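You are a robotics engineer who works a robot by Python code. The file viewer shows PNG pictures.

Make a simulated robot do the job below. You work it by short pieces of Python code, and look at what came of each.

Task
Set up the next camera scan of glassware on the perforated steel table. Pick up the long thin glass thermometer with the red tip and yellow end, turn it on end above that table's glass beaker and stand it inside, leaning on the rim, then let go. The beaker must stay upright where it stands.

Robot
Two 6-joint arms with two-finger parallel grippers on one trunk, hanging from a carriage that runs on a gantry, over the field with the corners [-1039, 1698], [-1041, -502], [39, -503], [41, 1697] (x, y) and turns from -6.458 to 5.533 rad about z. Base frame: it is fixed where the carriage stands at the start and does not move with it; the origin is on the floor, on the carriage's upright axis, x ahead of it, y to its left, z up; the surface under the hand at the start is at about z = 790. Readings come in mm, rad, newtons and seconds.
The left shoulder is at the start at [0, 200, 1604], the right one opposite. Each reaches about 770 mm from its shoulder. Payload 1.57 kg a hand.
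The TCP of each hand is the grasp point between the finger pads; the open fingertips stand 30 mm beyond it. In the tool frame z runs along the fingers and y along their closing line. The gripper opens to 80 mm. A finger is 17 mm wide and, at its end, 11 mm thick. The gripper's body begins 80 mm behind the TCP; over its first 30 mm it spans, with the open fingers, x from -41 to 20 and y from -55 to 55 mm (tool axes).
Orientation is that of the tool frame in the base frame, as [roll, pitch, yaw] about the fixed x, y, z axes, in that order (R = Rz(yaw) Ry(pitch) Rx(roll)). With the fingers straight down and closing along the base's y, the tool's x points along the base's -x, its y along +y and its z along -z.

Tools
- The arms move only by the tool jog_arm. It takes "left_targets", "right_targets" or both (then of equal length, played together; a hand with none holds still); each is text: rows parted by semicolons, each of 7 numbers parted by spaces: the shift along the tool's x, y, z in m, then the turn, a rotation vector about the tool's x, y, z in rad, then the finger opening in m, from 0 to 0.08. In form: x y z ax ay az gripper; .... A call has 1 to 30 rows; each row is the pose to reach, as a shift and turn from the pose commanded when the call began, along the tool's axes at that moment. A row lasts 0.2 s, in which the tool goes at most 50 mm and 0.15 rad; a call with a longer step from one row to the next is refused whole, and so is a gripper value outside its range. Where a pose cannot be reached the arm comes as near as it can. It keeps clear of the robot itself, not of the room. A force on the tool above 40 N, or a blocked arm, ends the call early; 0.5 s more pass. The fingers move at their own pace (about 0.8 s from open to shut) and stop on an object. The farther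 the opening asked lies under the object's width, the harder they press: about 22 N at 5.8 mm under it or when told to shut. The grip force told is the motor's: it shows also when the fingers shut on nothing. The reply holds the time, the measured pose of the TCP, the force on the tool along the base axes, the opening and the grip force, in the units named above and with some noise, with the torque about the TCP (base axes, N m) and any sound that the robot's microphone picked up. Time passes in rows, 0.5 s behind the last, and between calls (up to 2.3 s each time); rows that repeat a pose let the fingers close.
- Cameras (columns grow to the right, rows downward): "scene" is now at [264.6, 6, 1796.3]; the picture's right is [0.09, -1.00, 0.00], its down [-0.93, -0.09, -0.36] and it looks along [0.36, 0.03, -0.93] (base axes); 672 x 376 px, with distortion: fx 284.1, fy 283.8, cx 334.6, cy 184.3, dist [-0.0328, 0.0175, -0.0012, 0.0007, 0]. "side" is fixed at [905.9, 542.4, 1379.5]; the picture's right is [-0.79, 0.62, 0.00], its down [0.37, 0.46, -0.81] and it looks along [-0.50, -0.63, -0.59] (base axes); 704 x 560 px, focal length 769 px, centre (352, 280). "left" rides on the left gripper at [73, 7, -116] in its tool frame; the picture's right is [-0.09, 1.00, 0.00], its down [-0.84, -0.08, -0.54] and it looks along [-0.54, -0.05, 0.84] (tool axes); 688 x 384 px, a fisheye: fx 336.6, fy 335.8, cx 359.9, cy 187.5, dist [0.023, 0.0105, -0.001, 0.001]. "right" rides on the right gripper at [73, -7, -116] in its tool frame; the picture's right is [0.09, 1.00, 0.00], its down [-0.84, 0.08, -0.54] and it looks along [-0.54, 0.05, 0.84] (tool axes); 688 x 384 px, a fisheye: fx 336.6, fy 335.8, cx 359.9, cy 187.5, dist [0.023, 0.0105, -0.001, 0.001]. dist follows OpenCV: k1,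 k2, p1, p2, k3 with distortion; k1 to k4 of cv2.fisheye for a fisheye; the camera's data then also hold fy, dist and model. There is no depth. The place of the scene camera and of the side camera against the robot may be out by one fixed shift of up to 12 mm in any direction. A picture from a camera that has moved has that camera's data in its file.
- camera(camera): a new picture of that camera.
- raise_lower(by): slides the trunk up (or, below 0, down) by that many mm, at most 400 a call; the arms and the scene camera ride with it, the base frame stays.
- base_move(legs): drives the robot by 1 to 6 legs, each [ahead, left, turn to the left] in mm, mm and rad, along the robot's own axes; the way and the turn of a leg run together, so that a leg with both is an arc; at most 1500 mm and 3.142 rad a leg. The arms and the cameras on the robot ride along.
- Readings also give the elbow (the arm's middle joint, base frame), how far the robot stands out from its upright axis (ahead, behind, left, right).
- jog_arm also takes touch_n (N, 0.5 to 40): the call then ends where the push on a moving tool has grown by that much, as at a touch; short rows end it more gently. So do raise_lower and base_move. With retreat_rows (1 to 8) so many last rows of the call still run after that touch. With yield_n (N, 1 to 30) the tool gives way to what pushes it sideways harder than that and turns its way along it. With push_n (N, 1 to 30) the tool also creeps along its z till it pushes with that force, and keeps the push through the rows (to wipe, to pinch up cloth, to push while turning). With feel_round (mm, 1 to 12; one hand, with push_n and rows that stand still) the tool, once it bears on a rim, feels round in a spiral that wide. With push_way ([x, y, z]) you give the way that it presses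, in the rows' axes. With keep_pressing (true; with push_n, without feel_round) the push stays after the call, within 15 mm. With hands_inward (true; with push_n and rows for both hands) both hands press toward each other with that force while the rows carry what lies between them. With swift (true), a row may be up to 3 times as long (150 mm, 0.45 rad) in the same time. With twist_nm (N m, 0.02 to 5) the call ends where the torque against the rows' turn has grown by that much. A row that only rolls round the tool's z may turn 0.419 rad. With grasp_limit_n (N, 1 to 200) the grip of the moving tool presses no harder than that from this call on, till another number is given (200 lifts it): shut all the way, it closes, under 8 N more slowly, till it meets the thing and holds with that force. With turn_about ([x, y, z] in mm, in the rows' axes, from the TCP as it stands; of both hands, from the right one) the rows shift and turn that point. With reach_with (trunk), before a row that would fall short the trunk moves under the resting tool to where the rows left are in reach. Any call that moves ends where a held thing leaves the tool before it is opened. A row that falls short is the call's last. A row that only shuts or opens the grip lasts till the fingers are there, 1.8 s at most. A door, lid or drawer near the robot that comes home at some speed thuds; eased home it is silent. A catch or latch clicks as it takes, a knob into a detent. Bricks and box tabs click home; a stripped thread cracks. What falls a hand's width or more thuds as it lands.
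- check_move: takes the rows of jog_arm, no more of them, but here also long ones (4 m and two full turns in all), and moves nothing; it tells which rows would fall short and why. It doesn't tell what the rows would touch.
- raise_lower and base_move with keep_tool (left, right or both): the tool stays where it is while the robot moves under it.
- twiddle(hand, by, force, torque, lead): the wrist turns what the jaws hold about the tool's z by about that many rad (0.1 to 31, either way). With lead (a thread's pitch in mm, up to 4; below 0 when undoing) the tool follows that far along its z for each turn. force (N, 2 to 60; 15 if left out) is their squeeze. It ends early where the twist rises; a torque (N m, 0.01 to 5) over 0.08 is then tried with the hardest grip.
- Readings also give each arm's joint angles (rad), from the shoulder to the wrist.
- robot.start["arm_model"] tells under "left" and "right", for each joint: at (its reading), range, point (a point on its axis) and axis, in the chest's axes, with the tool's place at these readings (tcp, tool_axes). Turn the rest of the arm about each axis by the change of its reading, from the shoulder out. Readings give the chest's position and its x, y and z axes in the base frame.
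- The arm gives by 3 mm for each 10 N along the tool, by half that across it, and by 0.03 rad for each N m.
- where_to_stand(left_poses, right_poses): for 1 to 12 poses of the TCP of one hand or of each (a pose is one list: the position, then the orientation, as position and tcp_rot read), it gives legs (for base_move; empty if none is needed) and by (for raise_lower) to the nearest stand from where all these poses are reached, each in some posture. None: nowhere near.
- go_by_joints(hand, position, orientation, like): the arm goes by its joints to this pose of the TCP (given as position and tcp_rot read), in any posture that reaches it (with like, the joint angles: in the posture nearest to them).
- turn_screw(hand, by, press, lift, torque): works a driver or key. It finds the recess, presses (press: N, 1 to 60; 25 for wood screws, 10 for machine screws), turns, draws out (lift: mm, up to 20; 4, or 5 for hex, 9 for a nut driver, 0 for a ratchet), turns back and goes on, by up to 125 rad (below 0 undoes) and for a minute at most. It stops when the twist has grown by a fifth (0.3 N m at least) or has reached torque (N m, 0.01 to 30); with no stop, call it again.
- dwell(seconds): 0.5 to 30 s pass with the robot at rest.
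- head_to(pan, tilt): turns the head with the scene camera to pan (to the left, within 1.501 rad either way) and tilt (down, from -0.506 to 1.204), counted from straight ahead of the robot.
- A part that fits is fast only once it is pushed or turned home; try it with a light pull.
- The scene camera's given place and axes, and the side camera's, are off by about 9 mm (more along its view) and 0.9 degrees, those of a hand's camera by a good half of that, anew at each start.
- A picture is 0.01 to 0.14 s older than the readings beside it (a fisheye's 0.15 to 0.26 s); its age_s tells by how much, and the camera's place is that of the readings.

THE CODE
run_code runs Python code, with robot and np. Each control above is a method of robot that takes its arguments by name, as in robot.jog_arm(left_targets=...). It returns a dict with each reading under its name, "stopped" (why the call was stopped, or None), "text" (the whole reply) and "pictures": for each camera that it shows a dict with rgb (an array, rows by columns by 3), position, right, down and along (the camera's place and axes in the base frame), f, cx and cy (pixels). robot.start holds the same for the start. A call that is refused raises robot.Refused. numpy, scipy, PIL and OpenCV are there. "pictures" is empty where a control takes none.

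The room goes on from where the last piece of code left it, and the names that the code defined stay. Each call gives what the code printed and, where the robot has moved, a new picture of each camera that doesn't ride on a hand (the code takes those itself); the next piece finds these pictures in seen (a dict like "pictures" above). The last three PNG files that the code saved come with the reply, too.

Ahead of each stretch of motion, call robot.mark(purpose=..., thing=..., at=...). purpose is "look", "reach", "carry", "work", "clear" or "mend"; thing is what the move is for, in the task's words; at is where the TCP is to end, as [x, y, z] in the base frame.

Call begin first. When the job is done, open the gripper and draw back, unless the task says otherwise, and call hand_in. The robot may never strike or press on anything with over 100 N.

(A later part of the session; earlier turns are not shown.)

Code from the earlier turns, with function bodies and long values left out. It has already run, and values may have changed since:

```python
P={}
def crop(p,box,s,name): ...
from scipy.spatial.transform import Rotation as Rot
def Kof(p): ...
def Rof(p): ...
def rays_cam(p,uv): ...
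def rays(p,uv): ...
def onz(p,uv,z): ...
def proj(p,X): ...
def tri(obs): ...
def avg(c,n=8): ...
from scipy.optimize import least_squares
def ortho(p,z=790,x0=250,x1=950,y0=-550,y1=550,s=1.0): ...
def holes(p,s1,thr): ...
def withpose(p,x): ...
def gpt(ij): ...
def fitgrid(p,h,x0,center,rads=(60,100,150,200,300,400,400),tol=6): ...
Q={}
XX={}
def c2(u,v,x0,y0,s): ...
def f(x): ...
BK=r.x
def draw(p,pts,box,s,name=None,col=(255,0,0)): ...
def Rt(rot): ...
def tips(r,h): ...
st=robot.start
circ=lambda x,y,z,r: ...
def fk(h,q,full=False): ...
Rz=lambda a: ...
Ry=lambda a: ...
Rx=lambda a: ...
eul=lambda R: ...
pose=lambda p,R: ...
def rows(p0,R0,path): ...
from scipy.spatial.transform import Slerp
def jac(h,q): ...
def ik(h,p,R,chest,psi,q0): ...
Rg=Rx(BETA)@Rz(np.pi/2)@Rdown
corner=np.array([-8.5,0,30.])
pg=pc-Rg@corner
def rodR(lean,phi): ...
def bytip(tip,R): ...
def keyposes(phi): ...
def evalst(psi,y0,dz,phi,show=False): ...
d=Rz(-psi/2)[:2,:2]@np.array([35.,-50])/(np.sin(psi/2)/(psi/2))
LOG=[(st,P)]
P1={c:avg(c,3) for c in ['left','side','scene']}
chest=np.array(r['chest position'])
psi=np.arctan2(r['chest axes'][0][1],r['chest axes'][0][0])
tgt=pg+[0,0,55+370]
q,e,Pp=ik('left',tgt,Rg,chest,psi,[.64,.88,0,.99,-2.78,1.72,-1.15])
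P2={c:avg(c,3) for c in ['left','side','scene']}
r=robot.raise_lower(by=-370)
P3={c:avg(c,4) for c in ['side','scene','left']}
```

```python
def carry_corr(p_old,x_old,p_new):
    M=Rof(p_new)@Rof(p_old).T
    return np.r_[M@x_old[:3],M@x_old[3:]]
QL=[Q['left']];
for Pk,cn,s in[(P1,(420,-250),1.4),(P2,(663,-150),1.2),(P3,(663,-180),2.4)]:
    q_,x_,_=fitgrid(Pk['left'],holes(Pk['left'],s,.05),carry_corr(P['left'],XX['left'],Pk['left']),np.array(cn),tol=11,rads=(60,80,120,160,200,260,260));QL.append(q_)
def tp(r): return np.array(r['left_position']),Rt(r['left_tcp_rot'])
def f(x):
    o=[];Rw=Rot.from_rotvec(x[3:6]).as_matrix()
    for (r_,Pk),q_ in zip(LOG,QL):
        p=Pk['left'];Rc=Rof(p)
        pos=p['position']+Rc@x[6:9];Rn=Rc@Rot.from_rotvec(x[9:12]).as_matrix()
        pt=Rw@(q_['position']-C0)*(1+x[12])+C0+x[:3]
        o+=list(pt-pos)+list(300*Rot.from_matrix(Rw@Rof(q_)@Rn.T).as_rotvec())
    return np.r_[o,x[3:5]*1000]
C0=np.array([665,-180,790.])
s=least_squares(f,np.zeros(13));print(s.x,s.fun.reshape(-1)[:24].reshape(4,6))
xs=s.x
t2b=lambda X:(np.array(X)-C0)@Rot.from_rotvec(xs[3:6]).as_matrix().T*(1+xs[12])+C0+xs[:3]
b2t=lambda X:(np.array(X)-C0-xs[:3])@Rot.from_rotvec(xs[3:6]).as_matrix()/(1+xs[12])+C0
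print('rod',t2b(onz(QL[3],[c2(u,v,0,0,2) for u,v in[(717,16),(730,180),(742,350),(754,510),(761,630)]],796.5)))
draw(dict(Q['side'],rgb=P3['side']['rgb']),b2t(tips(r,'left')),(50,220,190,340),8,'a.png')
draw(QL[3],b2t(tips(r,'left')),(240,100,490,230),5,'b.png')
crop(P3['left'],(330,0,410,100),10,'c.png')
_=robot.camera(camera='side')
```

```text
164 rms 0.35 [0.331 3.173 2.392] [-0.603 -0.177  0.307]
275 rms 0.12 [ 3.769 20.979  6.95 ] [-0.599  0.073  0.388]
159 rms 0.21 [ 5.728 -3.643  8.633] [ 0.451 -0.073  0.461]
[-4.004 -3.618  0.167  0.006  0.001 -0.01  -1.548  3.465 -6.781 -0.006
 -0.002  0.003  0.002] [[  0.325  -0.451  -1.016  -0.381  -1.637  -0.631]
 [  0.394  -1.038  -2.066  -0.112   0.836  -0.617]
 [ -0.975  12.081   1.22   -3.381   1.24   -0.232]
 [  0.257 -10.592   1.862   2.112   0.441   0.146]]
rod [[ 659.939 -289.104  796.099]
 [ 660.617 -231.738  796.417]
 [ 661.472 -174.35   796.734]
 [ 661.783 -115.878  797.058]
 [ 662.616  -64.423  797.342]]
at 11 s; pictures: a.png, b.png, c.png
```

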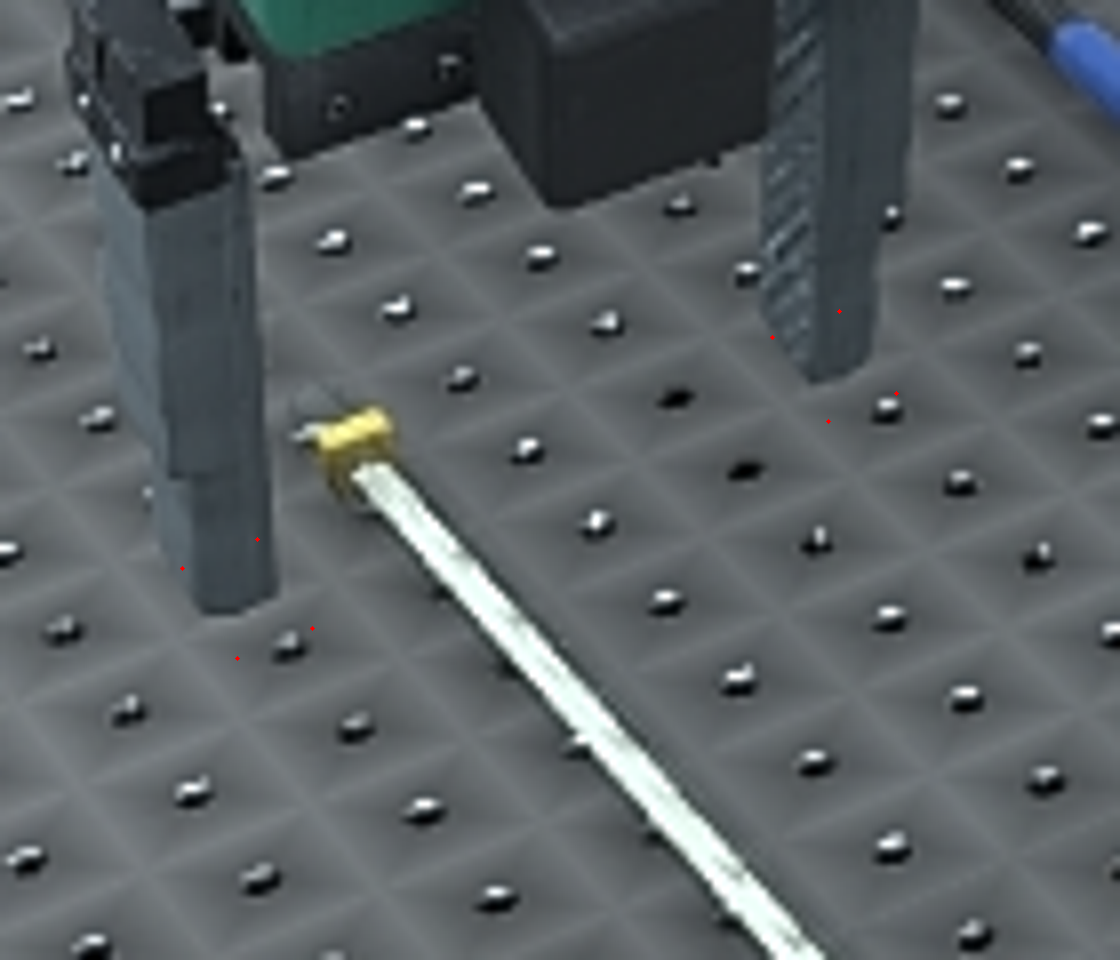

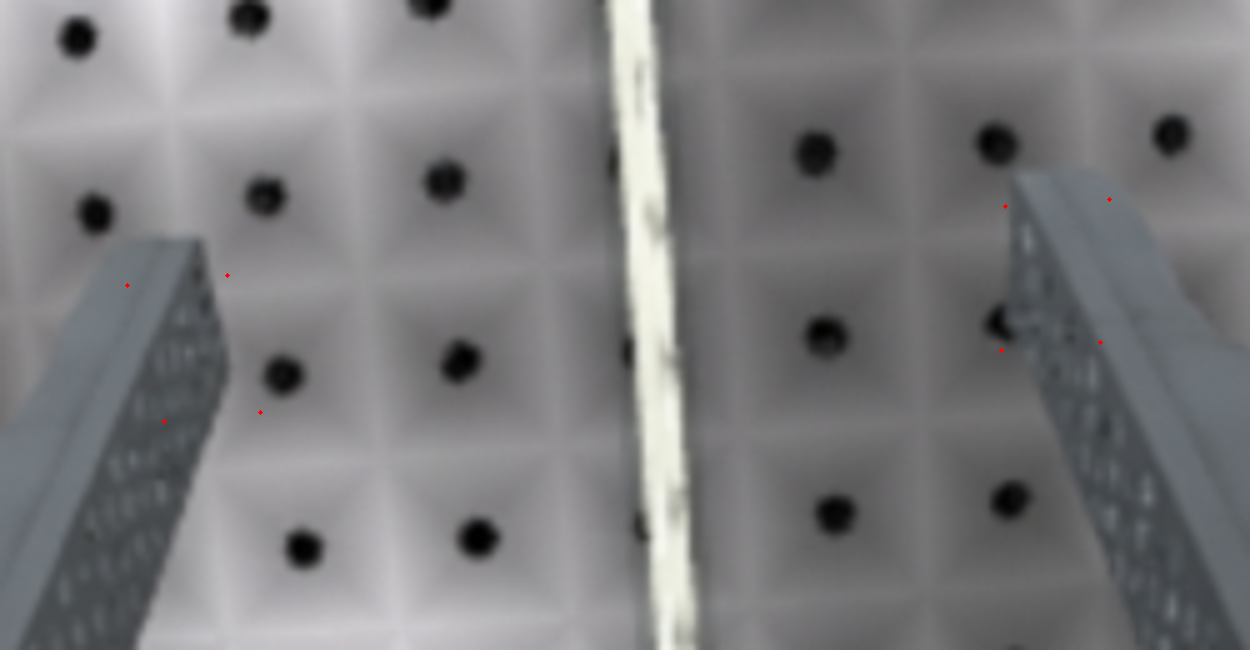

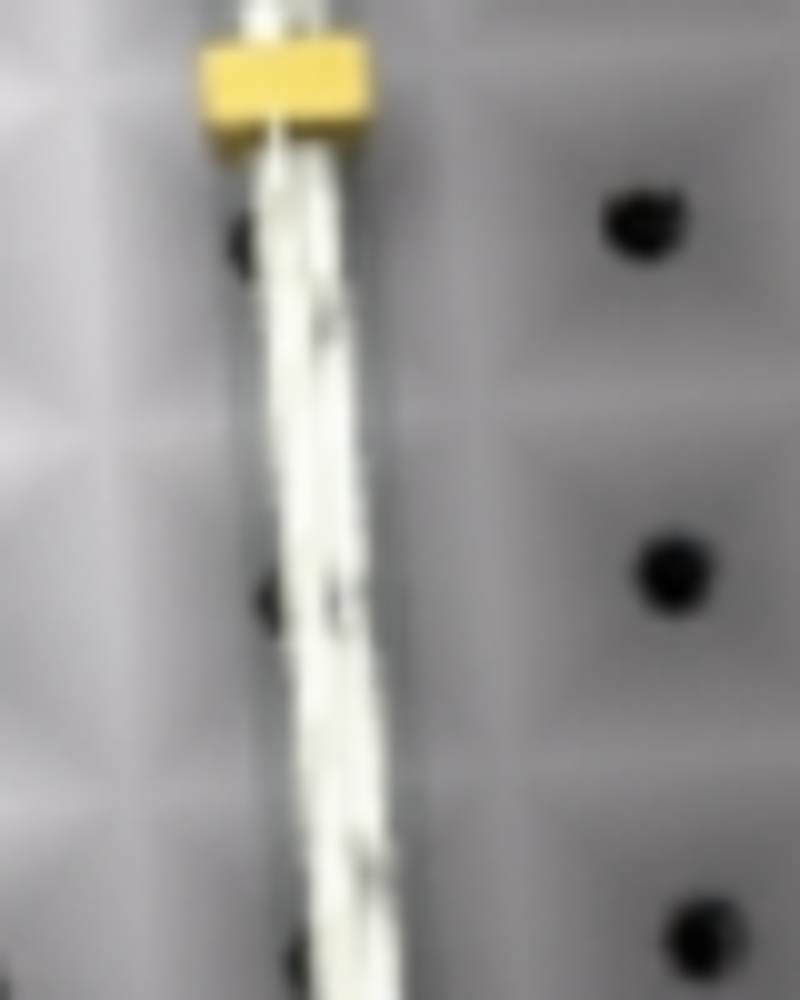

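```python
QL[2]=dict(QL[2],position=QL[2]['position']-[0,25.4,0])
s=least_squares(f,np.zeros(13));print(s.x,s.fun.reshape(-1)[:24].reshape(4,6));xs=s.x
rodT=onz(QL[3],[c2(u,v,0,0,2) for u,v in[(717,16),(730,180),(742,350),(754,510),(761,630)]],796.5)
print('rod',rodT,t2b(rodT))
a=tri([(Q['side'],c2(277,592,50,220,8)),(QL[3],c2(230,372,240,100,5))]);b=tri([(Q['side'],c2(810,383,50,220,8)),(QL[3],c2(1008,308,240,100,5))])
print(a,b,(a[0]+b[0])/2)
p_,R_=tp(r);print('kin corner',p_+R_@corner,b2t(p_+R_@corner))
print('beaker',t2b(BK[:3]))
print('ends',onz(QL[2],[c2(753,471,0,0,2),c2(731,165,0,0,2),c2(730,147,0,0,2)],796.5),onz(Q['side'],[c2(935,1013,70,255,7),c2(130,98,70,255,7)],796))
```

```text
[-4.432  0.737 -2.824  0.001  0.001 -0.003 -1.079 -2.755 -5.942 -0.005
  0.001 -0.004  0.001] [[-0.315  0.317 -0.279 -0.297 -2.06  -0.191]
 [ 0.134 -0.445  0.01  -0.939 -0.568 -0.184]
 [-0.701 -0.54  -0.459 -4.328  0.634 -0.204]
 [ 0.882  0.668  0.728  1.171 -0.132  0.174]]
rod [[ 665.035 -285.199  796.5  ]
 [ 665.114 -227.968  796.5  ]
 [ 665.37  -170.715  796.5  ]
 [ 665.071 -112.385  796.5  ]
 [ 665.367  -61.05   796.5  ]] [[ 660.289 -284.606  793.556]
 [ 660.543 -227.302  793.626]
 [ 660.974 -169.974  793.696]
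 [ 660.852 -111.568  793.767]
 [ 661.304  -60.168  793.83 ]]
(array([ 709.382, -183.017,  850.119]), [array([ 0.2, -0. ]), array([-0.4, -0.1])]) (array([ 627.633, -183.849,  849.865]), [array([ 0., -0.]), array([-0., -0.])]) [ 668.507 -183.433  849.992]
kin corner [ 663.731 -182.289  846.304] [ 668.107 -182.94   849.058]
beaker [708.562 186.089 878.024]
ends [[ 665.67    -6.755  796.5  ]
 [ 665.425 -284.597  796.5  ]
 [ 665.063 -300.723  796.5  ]] [[ 664.923   -5.89   796.   ]
 [ 664.491 -306.587  796.   ]]
at 11 s; pictures: none, as the robot has not moved
```

```python
p0,R0=tp(r)
pgr=np.array([660.8,-182.3,789.0])-Rg@corner
path=[]
for hgt,g in[(48,.068),(38,.056),(28,.044),(19,.034),(12,.028),(7,.028),(4,.028),(2.5,.028),(1.5,.028),(.7,.028),(0,.028)]:
    k=min(1,(p0[2]-pgr[2]-hgt)/38)
    path.append((np.r_[p0[:2]*(1-k)+pgr[:2]*k,pgr[2]+hgt],Slerp([0,1],Rot.from_matrix([R0,Rg]))(k).as_matrix(),g))
robot.mark(purpose='reach',thing='glass thermometer',at=[float(v) for v in pgr])
r=robot.jog_arm(left_targets=rows(p0,R0,path),touch_n=3);print(r['text'])
p_,R_=tp(r);print(p_+R_@corner)
P4={c:avg(c,3) for c in ['side','left']}
crop(P4['left'],(240,80,490,260),5,'a.png');crop(P4['side'],(80,260,190,360),9,'b.png')
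```

```text
t: 14.8
left_position: [660.2, -178.9, 820.3]
left_tcp_rot: [3.138, -0.384, -1.576]
left_ft_force: [0.3, -0.1, 1.1]
left_wrist_torque: [-0.01, 0.0, 0.0]
left_gripper_width: 27.7
left_finger_force: 0.1
left_joint angles: [0.653, 0.857, 0.0, 0.721, -2.775, 1.461, -1.269]
left_elbow: [439.7, -19.8, 1059.8]
right_position: [145.9, -430.4, 629.1]
right_tcp_rot: [3.141, 0.002, 2.16]
right_ft_force: [0.4, -1.0, 0.1]
right_wrist_torque: [0.02, 0.01, 0.0]
right_gripper_width: 80.1
right_finger_force: 0.0
right_joint angles: [-0.208, 0.67, 0.0, 0.283, 0.0, -0.953, 0.208]
right_elbow: [23.5, -310.1, 1016.6]
left joints allow a turn about the tool's z of: [1.745, -4.189]
trunk travel left (down, up): [-234.0, 402.0]
robot x, y, heading: [36.5, -51.5, -0.986]
stands out: [489.0, 94.0, 550.0, 274.0]
chest position: [35.9, -49.5, 1234.9]
chest axes: [[0.5566, -0.8308, 0.0], [0.8308, 0.5566, 0.0], [0.0, 0.0, 1.0]]
head pan, tilt: [0.093, 1.201]
[ 660.075 -182.257  789.301]
at 15 s; pictures: scene, side, a.png, b.png
```

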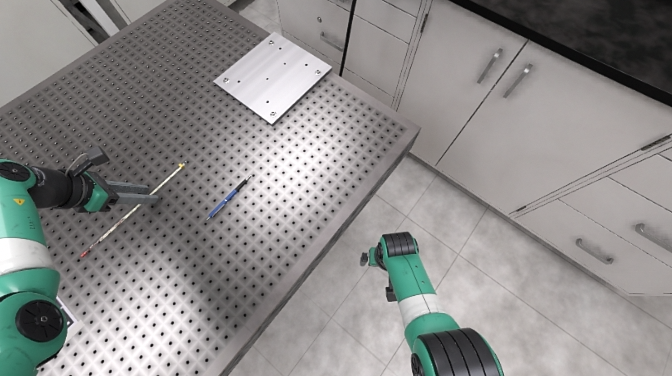

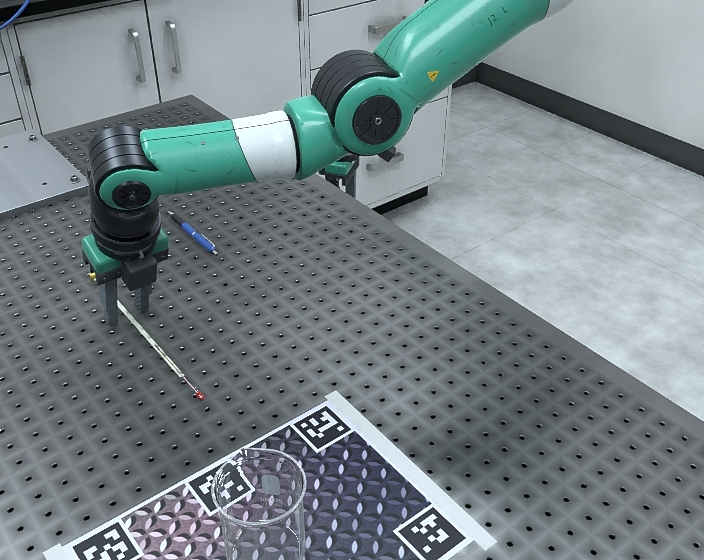

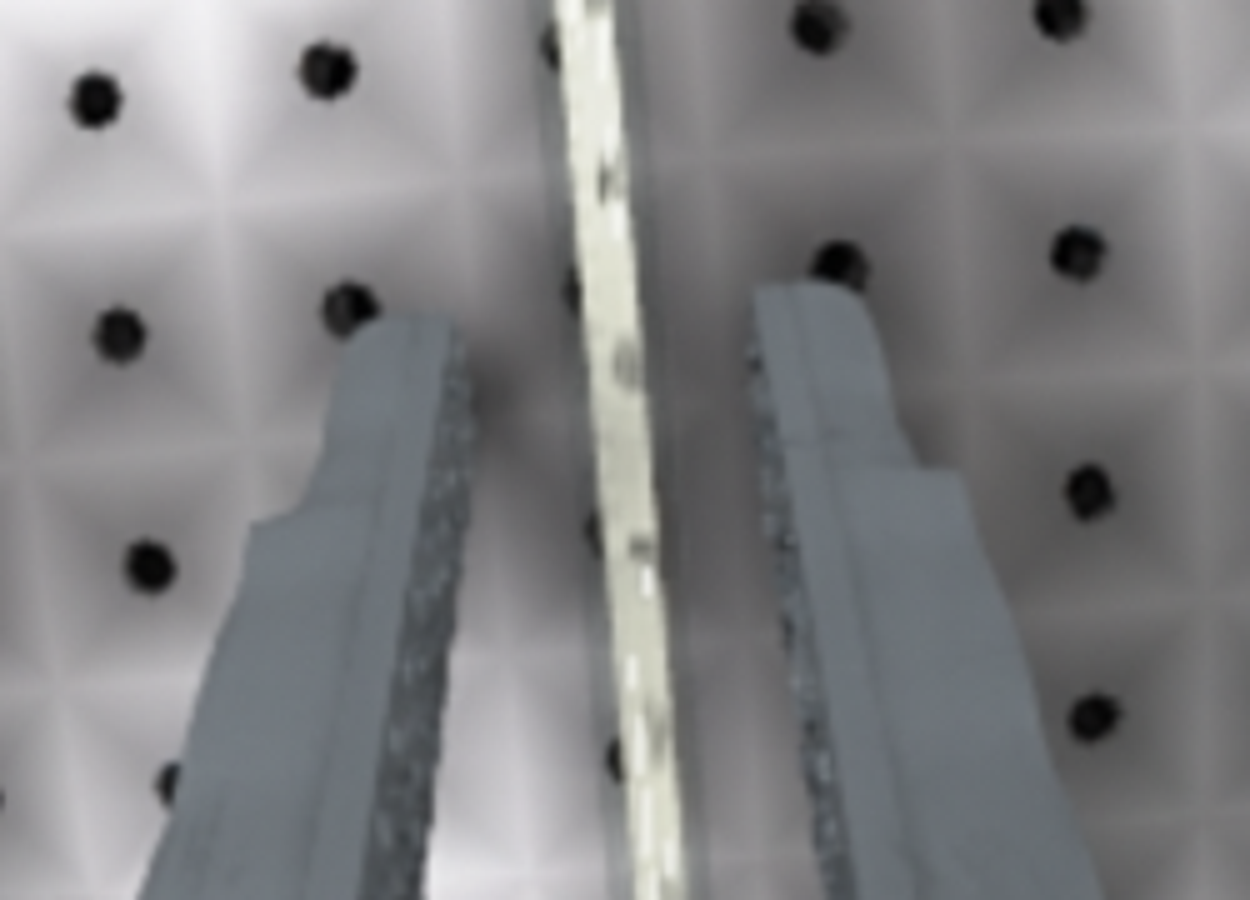

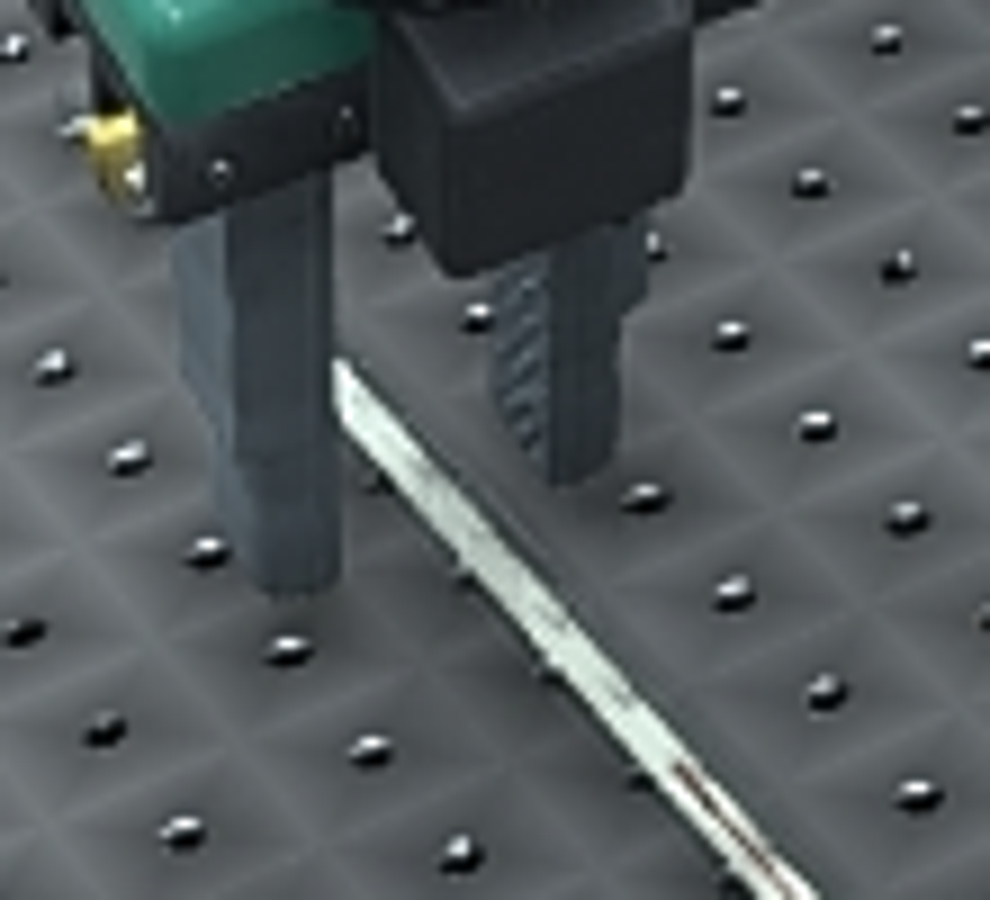

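```python
robot.mark(purpose='reach',thing='glass thermometer',at=[float(v) for v in pgr])
r=robot.jog_arm(left_targets='0 0 0 0 0 0 0',grasp_limit_n=18);print(r['text'])
rG=r
P5={c:avg(c,3) for c in ['side','left']}
crop(P5['left'],(200,0,520,330),3,'a.png');crop(P5['side'],(70,255,230,415),6,'b.png')
```

```text
t: 15.9
left_position: [660.3, -179.0, 820.4]
left_tcp_rot: [3.138, -0.384, -1.576]
left_ft_force: [-0.1, 0.7, 1.6]
left_mean force: [-0.11, 0.28, -0.01]
left_wrist_torque: [-0.01, 0.01, 0.0]
left_gripper_width: 9.6
left_finger_force: 17.7
left_joint angles: [0.653, 0.857, 0.0, 0.721, -2.775, 1.463, -1.271]
left_elbow: [439.5, -20.5, 1061.0]
right_position: [145.9, -430.4, 629.1]
right_tcp_rot: [3.141, 0.002, 2.16]
right_ft_force: [0.5, 0.0, -0.6]
right_mean force: [0.11, -0.02, -0.04]
right_wrist_torque: [0.02, -0.02, -0.01]
right_gripper_width: 80.1
right_finger_force: 0.0
right_joint angles: [-0.208, 0.67, 0.0, 0.283, 0.0, -0.953, 0.208]
right_elbow: [23.5, -310.1, 1016.6]
left joints allow a turn about the tool's z of: [1.745, -4.189]
trunk travel left (down, up): [-234.0, 402.0]
robot x, y, heading: [36.5, -51.5, -0.986]
stands out: [489.0, 94.0, 550.0, 274.0]
chest position: [35.9, -49.5, 1234.9]
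chest axes: [[0.5566, -0.8308, 0.0], [0.8308, 0.5566, 0.0], [0.0, 0.0, 1.0]]
head pan, tilt: [0.093, 1.201]
at 16 s; pictures: scene, side, a.png, b.png
```

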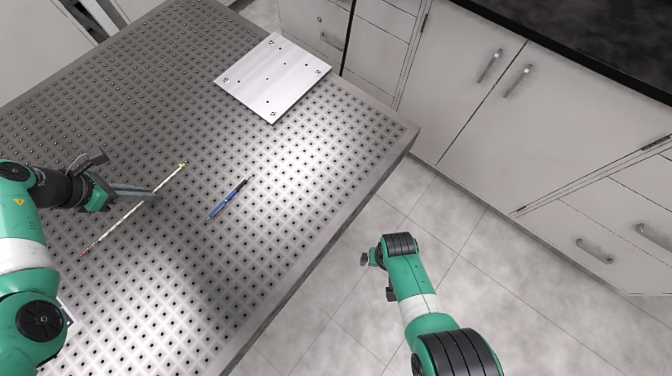

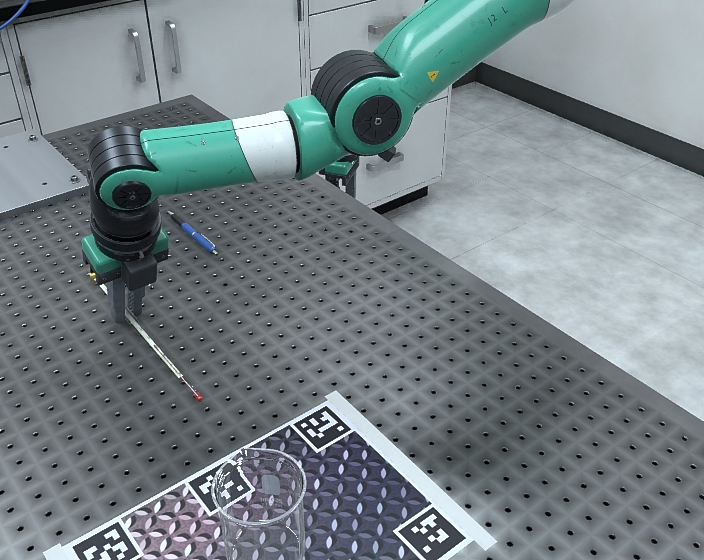

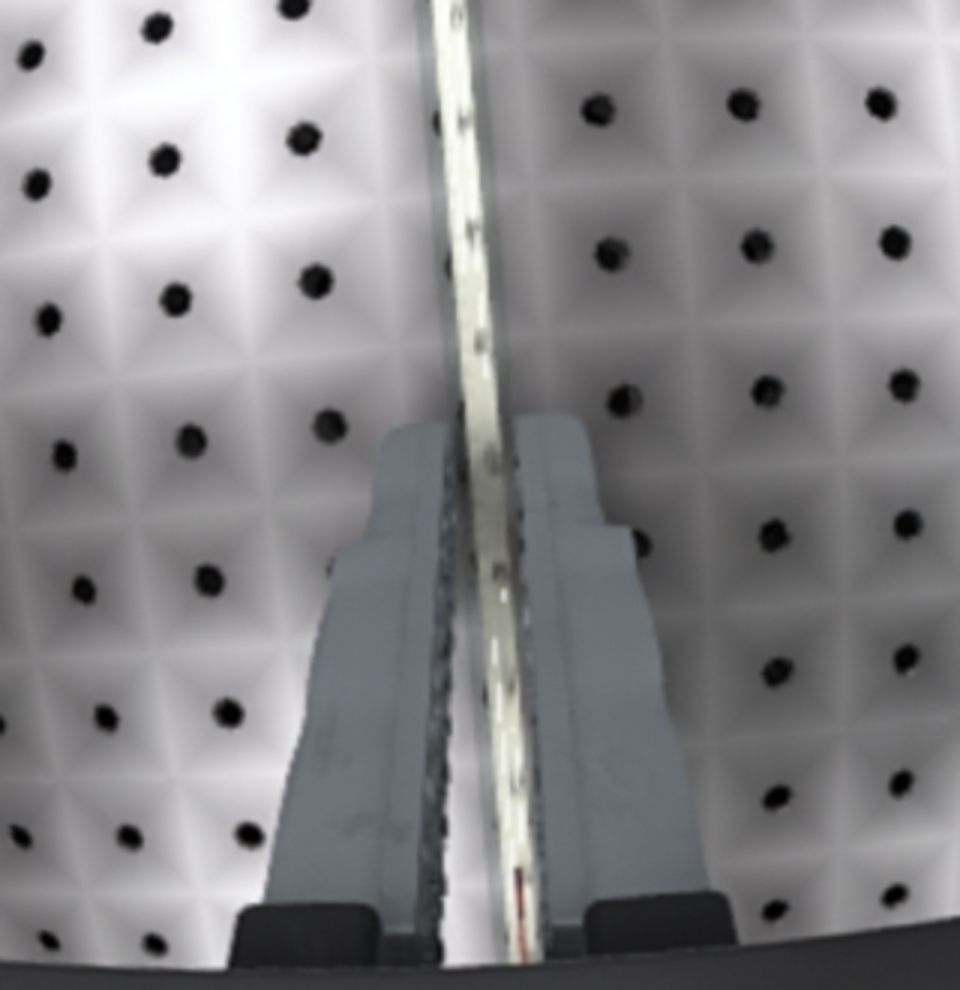

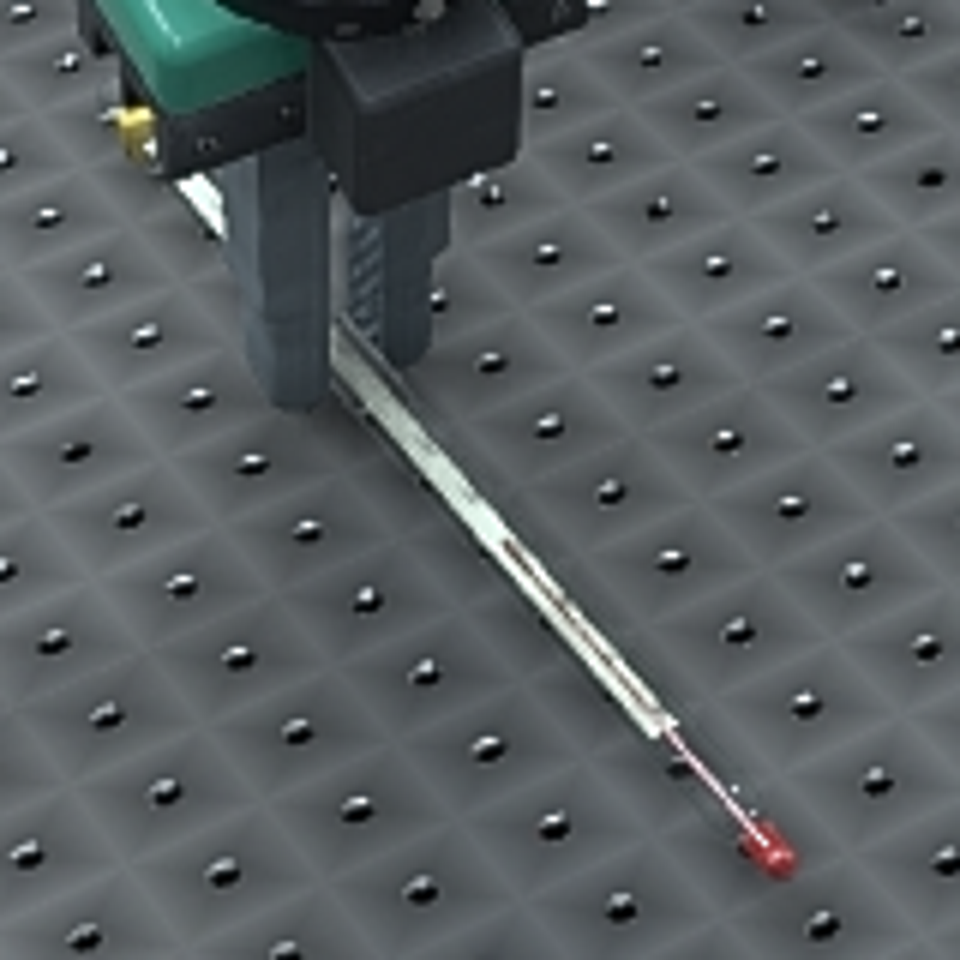

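```python
p0,R0=tp(r)
tipb=t2b([666.2,-5,795.5]); yelb=t2b([665.0,-284.6,796.8])
tip_t=R0.T@(tipb-p0); yel_t=R0.T@(yelb-p0); ax_t=(yel_t-tip_t)/np.linalg.norm(yel_t-tip_t)
print(tip_t,yel_t,ax_t)
robot.mark(purpose='carry',thing='glass thermometer',at=[float(v) for v in p0+[0,0,40]])
r=robot.jog_arm(left_targets=rows(p0,R0,[(p0+[0,0,z],R0,0) for z in(3,10,20,31,40)]));print(r['text'])
P6={c:avg(c,3) for c in ['side','left','scene']}
p_,R_=tp(r)
rodpts=lambda p_,R_:b2t(np.array([p_+R_@(tip_t+ax_t*s) for s in(0,50,100,150,200,250,279.6)]))
draw(dict(Q['side'],rgb=P6['side']['rgb']),rodpts(p_,R_),(60,225,230,395),6,'a.png')
crop(P6['left'],(200,0,520,330),3,'b.png')
```

```text
[-172.524   -0.953  -40.05 ] [87.415 -0.733 63.947] [0.928 0.001 0.371]
t: 17.3
left_position: [659.9, -177.3, 861.7]
left_tcp_rot: [3.139, -0.384, -1.576]
left_ft_force: [0.1, -0.8, -1.0]
left_wrist_torque: [-0.04, 0.0, 0.02]
left_gripper_width: 9.6
left_finger_force: 17.8
left_joint angles: [0.654, 0.841, 0.0, 0.918, -2.777, 1.634, -1.206]
left_elbow: [437.0, -18.7, 1056.1]
right_position: [145.9, -430.3, 629.0]
right_tcp_rot: [3.141, 0.002, 2.16]
right_ft_force: [-0.3, -0.1, 0.1]
right_wrist_torque: [-0.03, -0.01, -0.03]
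right_gripper_width: 80.1
right_finger_force: 0.1
right_joint angles: [-0.208, 0.67, 0.0, 0.283, 0.0, -0.953, 0.208]
right_elbow: [23.5, -310.1, 1016.6]
left joints allow a turn about the tool's z of: [1.745, -4.189]
trunk travel left (down, up): [-234.0, 402.0]
robot x, y, heading: [36.5, -51.5, -0.986]
stands out: [488.0, 94.0, 549.0, 274.0]
chest position: [35.9, -49.5, 1234.9]
chest axes: [[0.5566, -0.8308, 0.0], [0.8308, 0.5566, 0.0], [0.0, 0.0, 1.0]]
head pan, tilt: [0.093, 1.201]
at 17 s; pictures: scene, side, a.png, b.png
```

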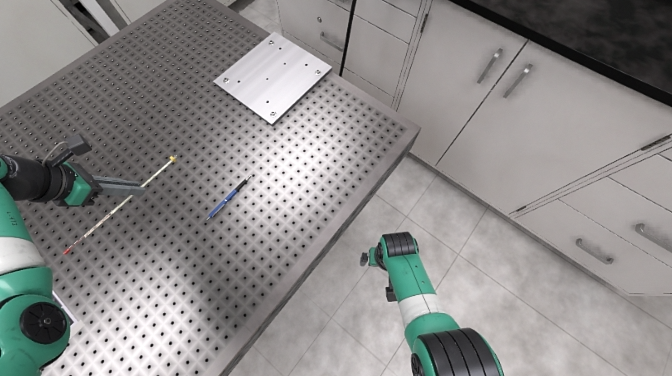

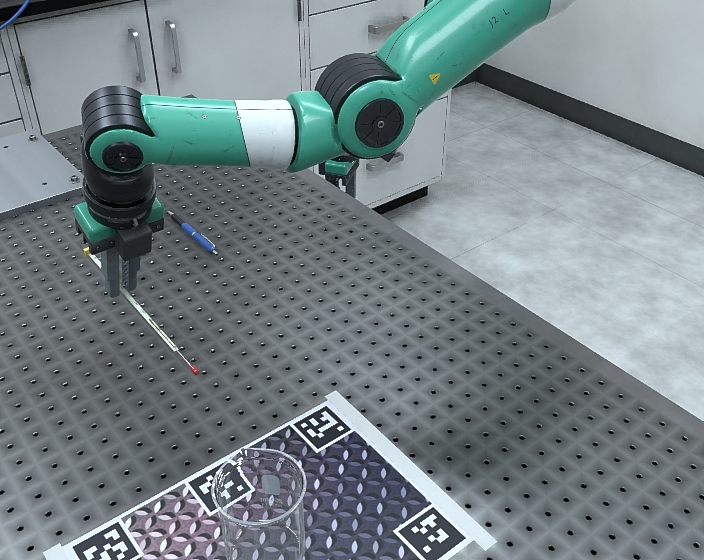

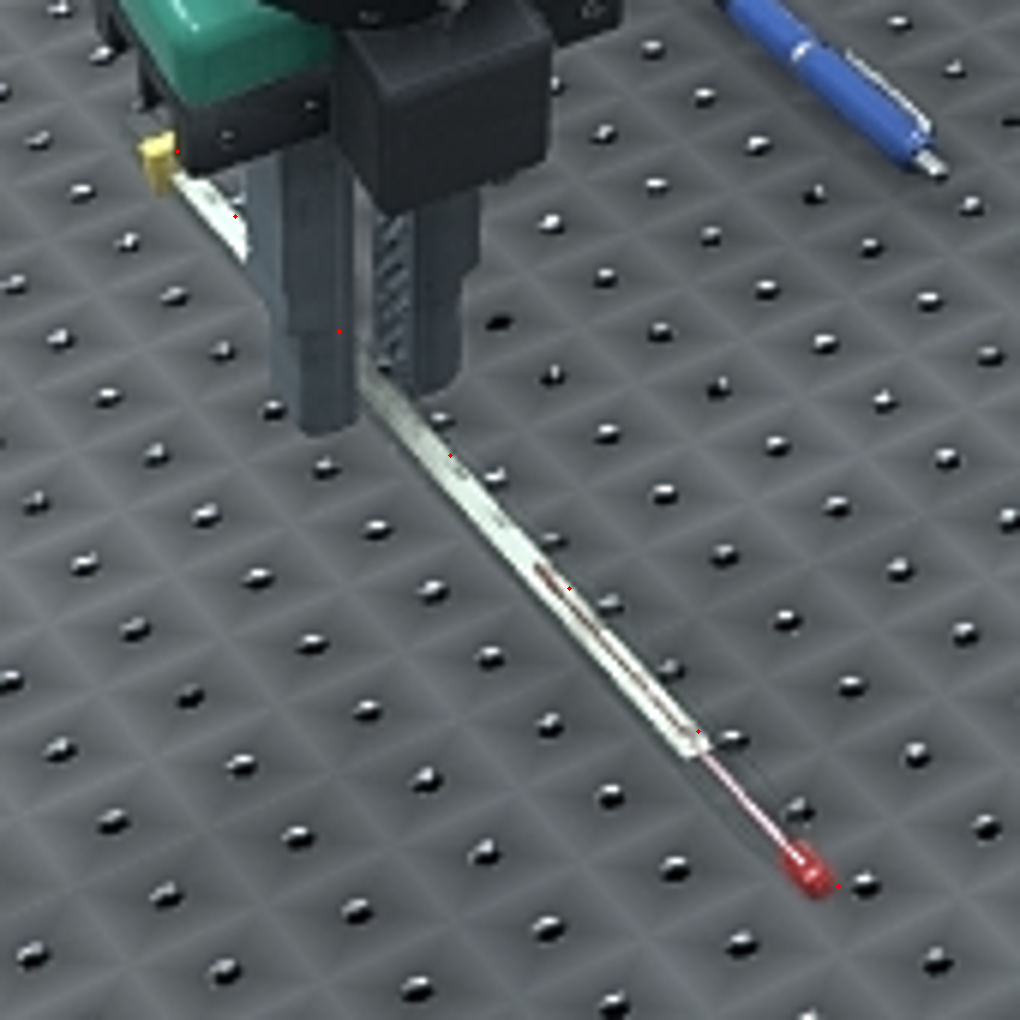

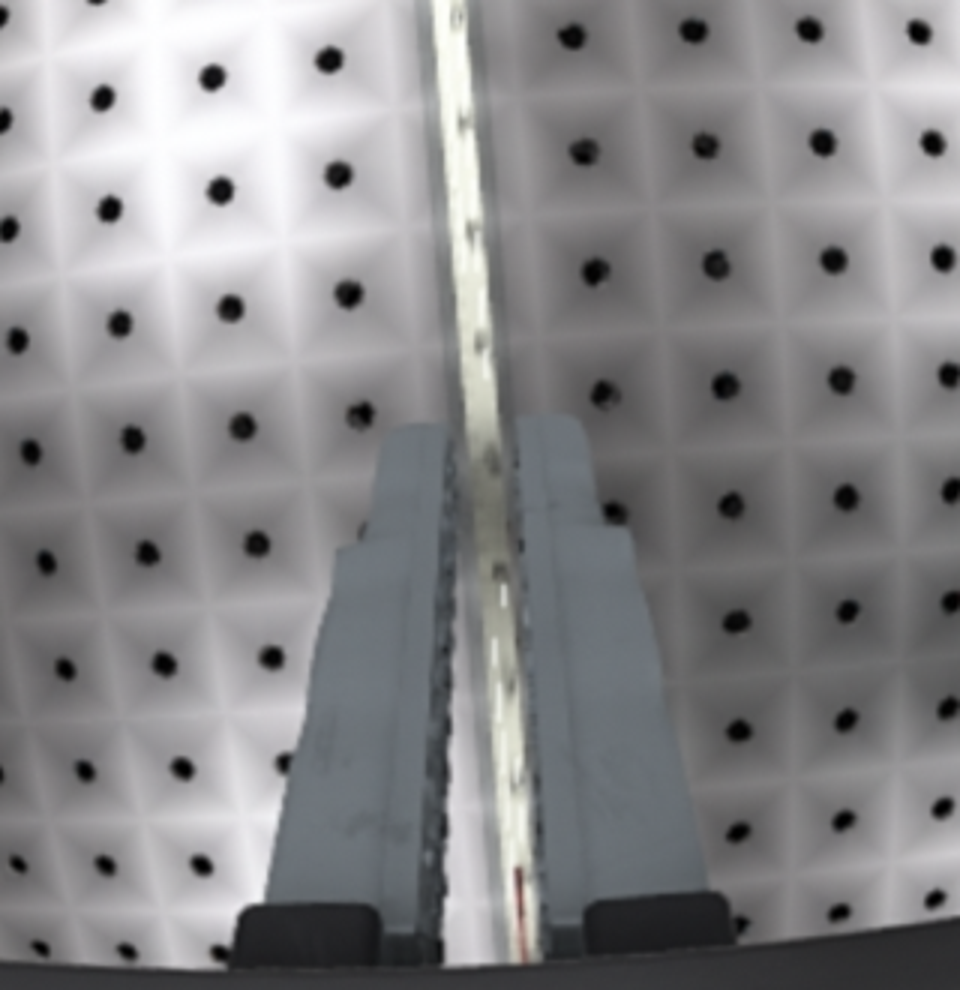

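```python
p0,R0=tp(r);chest=np.array(r['chest position'])
Bb=t2b(BK[:3]);B=Bb[:2];PHI=np.radians(-25)
tip0=p0+R0@tip_t;tip1=np.r_[B,Bb[2]+28]
sm=lambda s:(lambda u:u*u*(3-2*u))(np.clip(s,0,1))
dR0=Rot.from_matrix(R0@Rg.T).as_rotvec()
N=24;path=[];q=np.array(r['left_joint angles']);pl,Rl=p0,R0
for i in range(1,N+1):
    u=i/N;s=sm(u)
    R=Rot.from_rotvec(dR0*(1-s)).as_matrix()@rodR(np.pi/2*(1-s),-np.pi/2+s*(PHI+np.pi/2))
    k=sm(u/.85)
    tip=np.r_[tip0[:2]*(1-k)+tip1[:2]*k,tip0[2]+(tip1[2]+15-tip0[2])*sm(u/.5)-15*sm((u-.7)/.3)]
    p=bytip(tip,R);path.append((p,R,0));q,e,Pp=ik('left',p,R,chest,psi,q)
    print(tip.round(),p.round(),q.round(2),Pp[4].round(),round(np.linalg.norm(p-pl)),round(Rot.from_matrix(R@Rl.T).magnitude(),3));pl,Rl=p,R
carry=rows(p0,R0,path)
print(robot.check_move(left_targets=carry)['text'])
```

```text
[662.  -1. 836.] [ 661. -176.  865.] [ 0.66  0.84  0.    0.94 -2.77  1.65 -1.2 ] [ 662.  -90. 1073.] 4 0.01
[663.   3. 841.] [ 665. -171.  874.] [ 0.68  0.84  0.    0.97 -2.75  1.66 -1.19] [ 664.  -81. 1079.] 11 0.028
[665.   9. 848.] [ 671. -164.  887.] [ 0.71  0.84  0.    1.01 -2.71  1.69 -1.17] [ 667.  -66. 1089.] 17 0.045
[667.  17. 857.] [ 679. -154.  904.] [ 0.75  0.84  0.    1.06 -2.66  1.72 -1.15] [ 671.  -46. 1102.] 22 0.06
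[669.  26. 867.] [ 688. -140.  925.] [ 0.81  0.85  0.    1.1  -2.6   1.74 -1.12] [ 674.  -22. 1115.] 26 0.074
[672.  37. 878.] [ 699. -124.  947.] [ 0.87  0.85  0.    1.15 -2.53  1.76 -1.09] [ 676.    7. 1129.] 29 0.086
[675.  49. 888.] [ 709. -104.  970.] [ 0.93  0.86  0.    1.19 -2.45  1.76 -1.05] [ 677.   38. 1141.] 32 0.096
[678.  62. 899.] [720. -82. 993.] [ 1.    0.86  0.    1.23 -2.37  1.76 -1.02] [ 674.   71. 1151.] 34 0.104
[681.  75. 907.] [ 729.  -57. 1015.] [ 1.07  0.86  0.    1.26 -2.29  1.74 -0.99] [ 669.  106. 1158.] 35 0.111
[685.  89. 915.] [ 737.  -30. 1035.] [ 1.15  0.85  0.    1.29 -2.2   1.7  -0.96] [ 661.  140. 1161.] 35 0.116
[688. 103. 919.] [ 743.   -1. 1052.] [ 1.22  0.84  0.    1.32 -2.12  1.66 -0.94] [ 650.  173. 1159.] 34 0.119
[691. 117. 921.] [ 746.   28. 1064.] [ 1.3   0.81  0.    1.35 -2.04  1.6  -0.94] [ 636.  203. 1152.] 32 0.121
[695. 130. 921.] [ 747.   57. 1074.] [ 1.36  0.77  0.    1.37 -1.96  1.53 -0.95] [ 620.  230. 1141.] 30 0.121
[698. 142. 921.] [ 745.   85. 1082.] [ 1.42  0.73  0.    1.4  -1.89  1.47 -0.97] [ 603.  252. 1128.] 29 0.119
[700. 153. 921.] [ 741.  110. 1088.] [ 1.48  0.69  0.    1.42 -1.81  1.4  -1.  ] [ 585.  270. 1113.] 27 0.116
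[703. 164. 921.] [ 735.  133. 1093.] [ 1.53  0.64  0.    1.45 -1.74  1.33 -1.03] [ 568.  284. 1098.] 24 0.111
[705. 172. 921.] [ 728.  153. 1096.] [ 1.56  0.59  0.    1.47 -1.67  1.26 -1.08] [ 552.  293. 1082.] 21 0.104
[707. 179. 920.] [ 719.  169. 1096.] [ 1.59  0.54  0.    1.49 -1.6   1.2  -1.14] [ 537.  297. 1065.] 18 0.096
[708. 184. 918.] [ 711.  181. 1095.] [ 1.61  0.49  0.    1.5  -1.52  1.15 -1.2 ] [ 524.  299. 1048.] 15 0.086
[709. 186. 915.] [ 702.  189. 1092.] [ 1.63  0.44  0.    1.51 -1.45  1.1  -1.27] [ 514.  296. 1032.] 12 0.074
[709. 186. 912.] [ 694.  193. 1088.] [ 1.63  0.4   0.    1.52 -1.39  1.07 -1.34] [ 505.  292. 1018.] 9 0.06
[709. 186. 909.] [ 688.  195. 1085.] [ 1.63  0.37  0.    1.52 -1.34  1.04 -1.4 ] [ 499.  289. 1007.] 7 0.045
[709. 186. 907.] [ 685.  196. 1082.] [ 1.63  0.35  0.    1.52 -1.31  1.03 -1.44] [495. 286. 999.] 5 0.028
[709. 186. 906.] [ 683.  197. 1081.] [ 1.63  0.34  0.    1.52 -1.29  1.02 -1.45] [494. 285. 997.] 2 0.01
every row is in reach
at 17 s; pictures: scene, side
```

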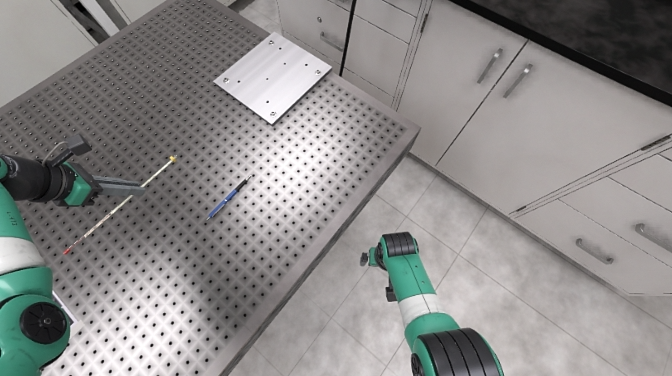

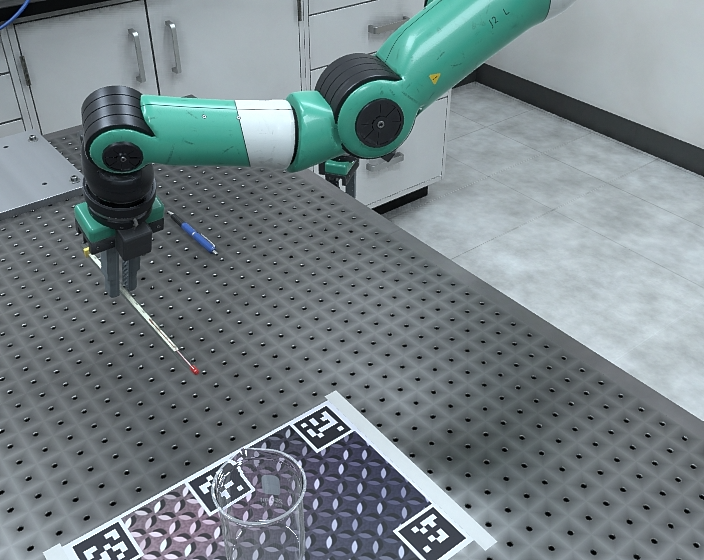

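```python
robot.mark(purpose='carry',thing='glass thermometer',at=[float(v) for v in path[-1][0]])
r=robot.jog_arm(left_targets=carry);print(r['text'])
P7={c:avg(c,3) for c in ['side','left']}
p_,R_=tp(r);print(p_+R_@tip_t,R_@ax_t)
draw(dict(Q['side'],rgb=P7['side']['rgb']),rodpts(p_,R_),(130,100,400,560),3,'a.png')
crop(P7['left'],(200,0,520,330),3,'b.png')
```

```text
t: 22.6
left_position: [682.1, 196.7, 1080.0]
left_tcp_rot: [-0.008, -1.187, 2.714]
left_ft_force: [-0.3, -0.5, 0.2]
left_wrist_torque: [0.0, 0.0, 0.01]
left_gripper_width: 9.6
left_finger_force: 18.2
left_joint angles: [1.63, 0.337, 0.0, 1.527, -1.293, 1.023, -1.456]
left_elbow: [305.9, 142.8, 961.3]
right_position: [145.8, -430.4, 629.0]
right_tcp_rot: [3.141, 0.002, 2.16]
right_ft_force: [0.3, -0.3, -0.6]
right_wrist_torque: [0.01, 0.02, 0.0]
right_gripper_width: 80.1
right_finger_force: 0.1
right_joint angles: [-0.208, 0.67, 0.0, 0.283, 0.0, -0.953, 0.208]
right_elbow: [23.5, -310.1, 1016.6]
left joints allow a turn about the tool's z of: [1.571, -4.363]
trunk travel left (down, up): [-234.0, 402.0]
robot x, y, heading: [36.5, -51.5, -0.986]
stands out: [423.0, 94.0, 703.0, 274.0]
chest position: [35.9, -49.6, 1234.9]
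chest axes: [[0.5566, -0.8308, 0.0], [0.8308, 0.5566, -0.0001], [0.0001, 0.0, 1.0]]
head pan, tilt: [0.093, 1.201]
[707.627 186.467 905.034] [-0.005 -0.002  1.   ]
at 23 s; pictures: scene, side, a.png, b.png
```

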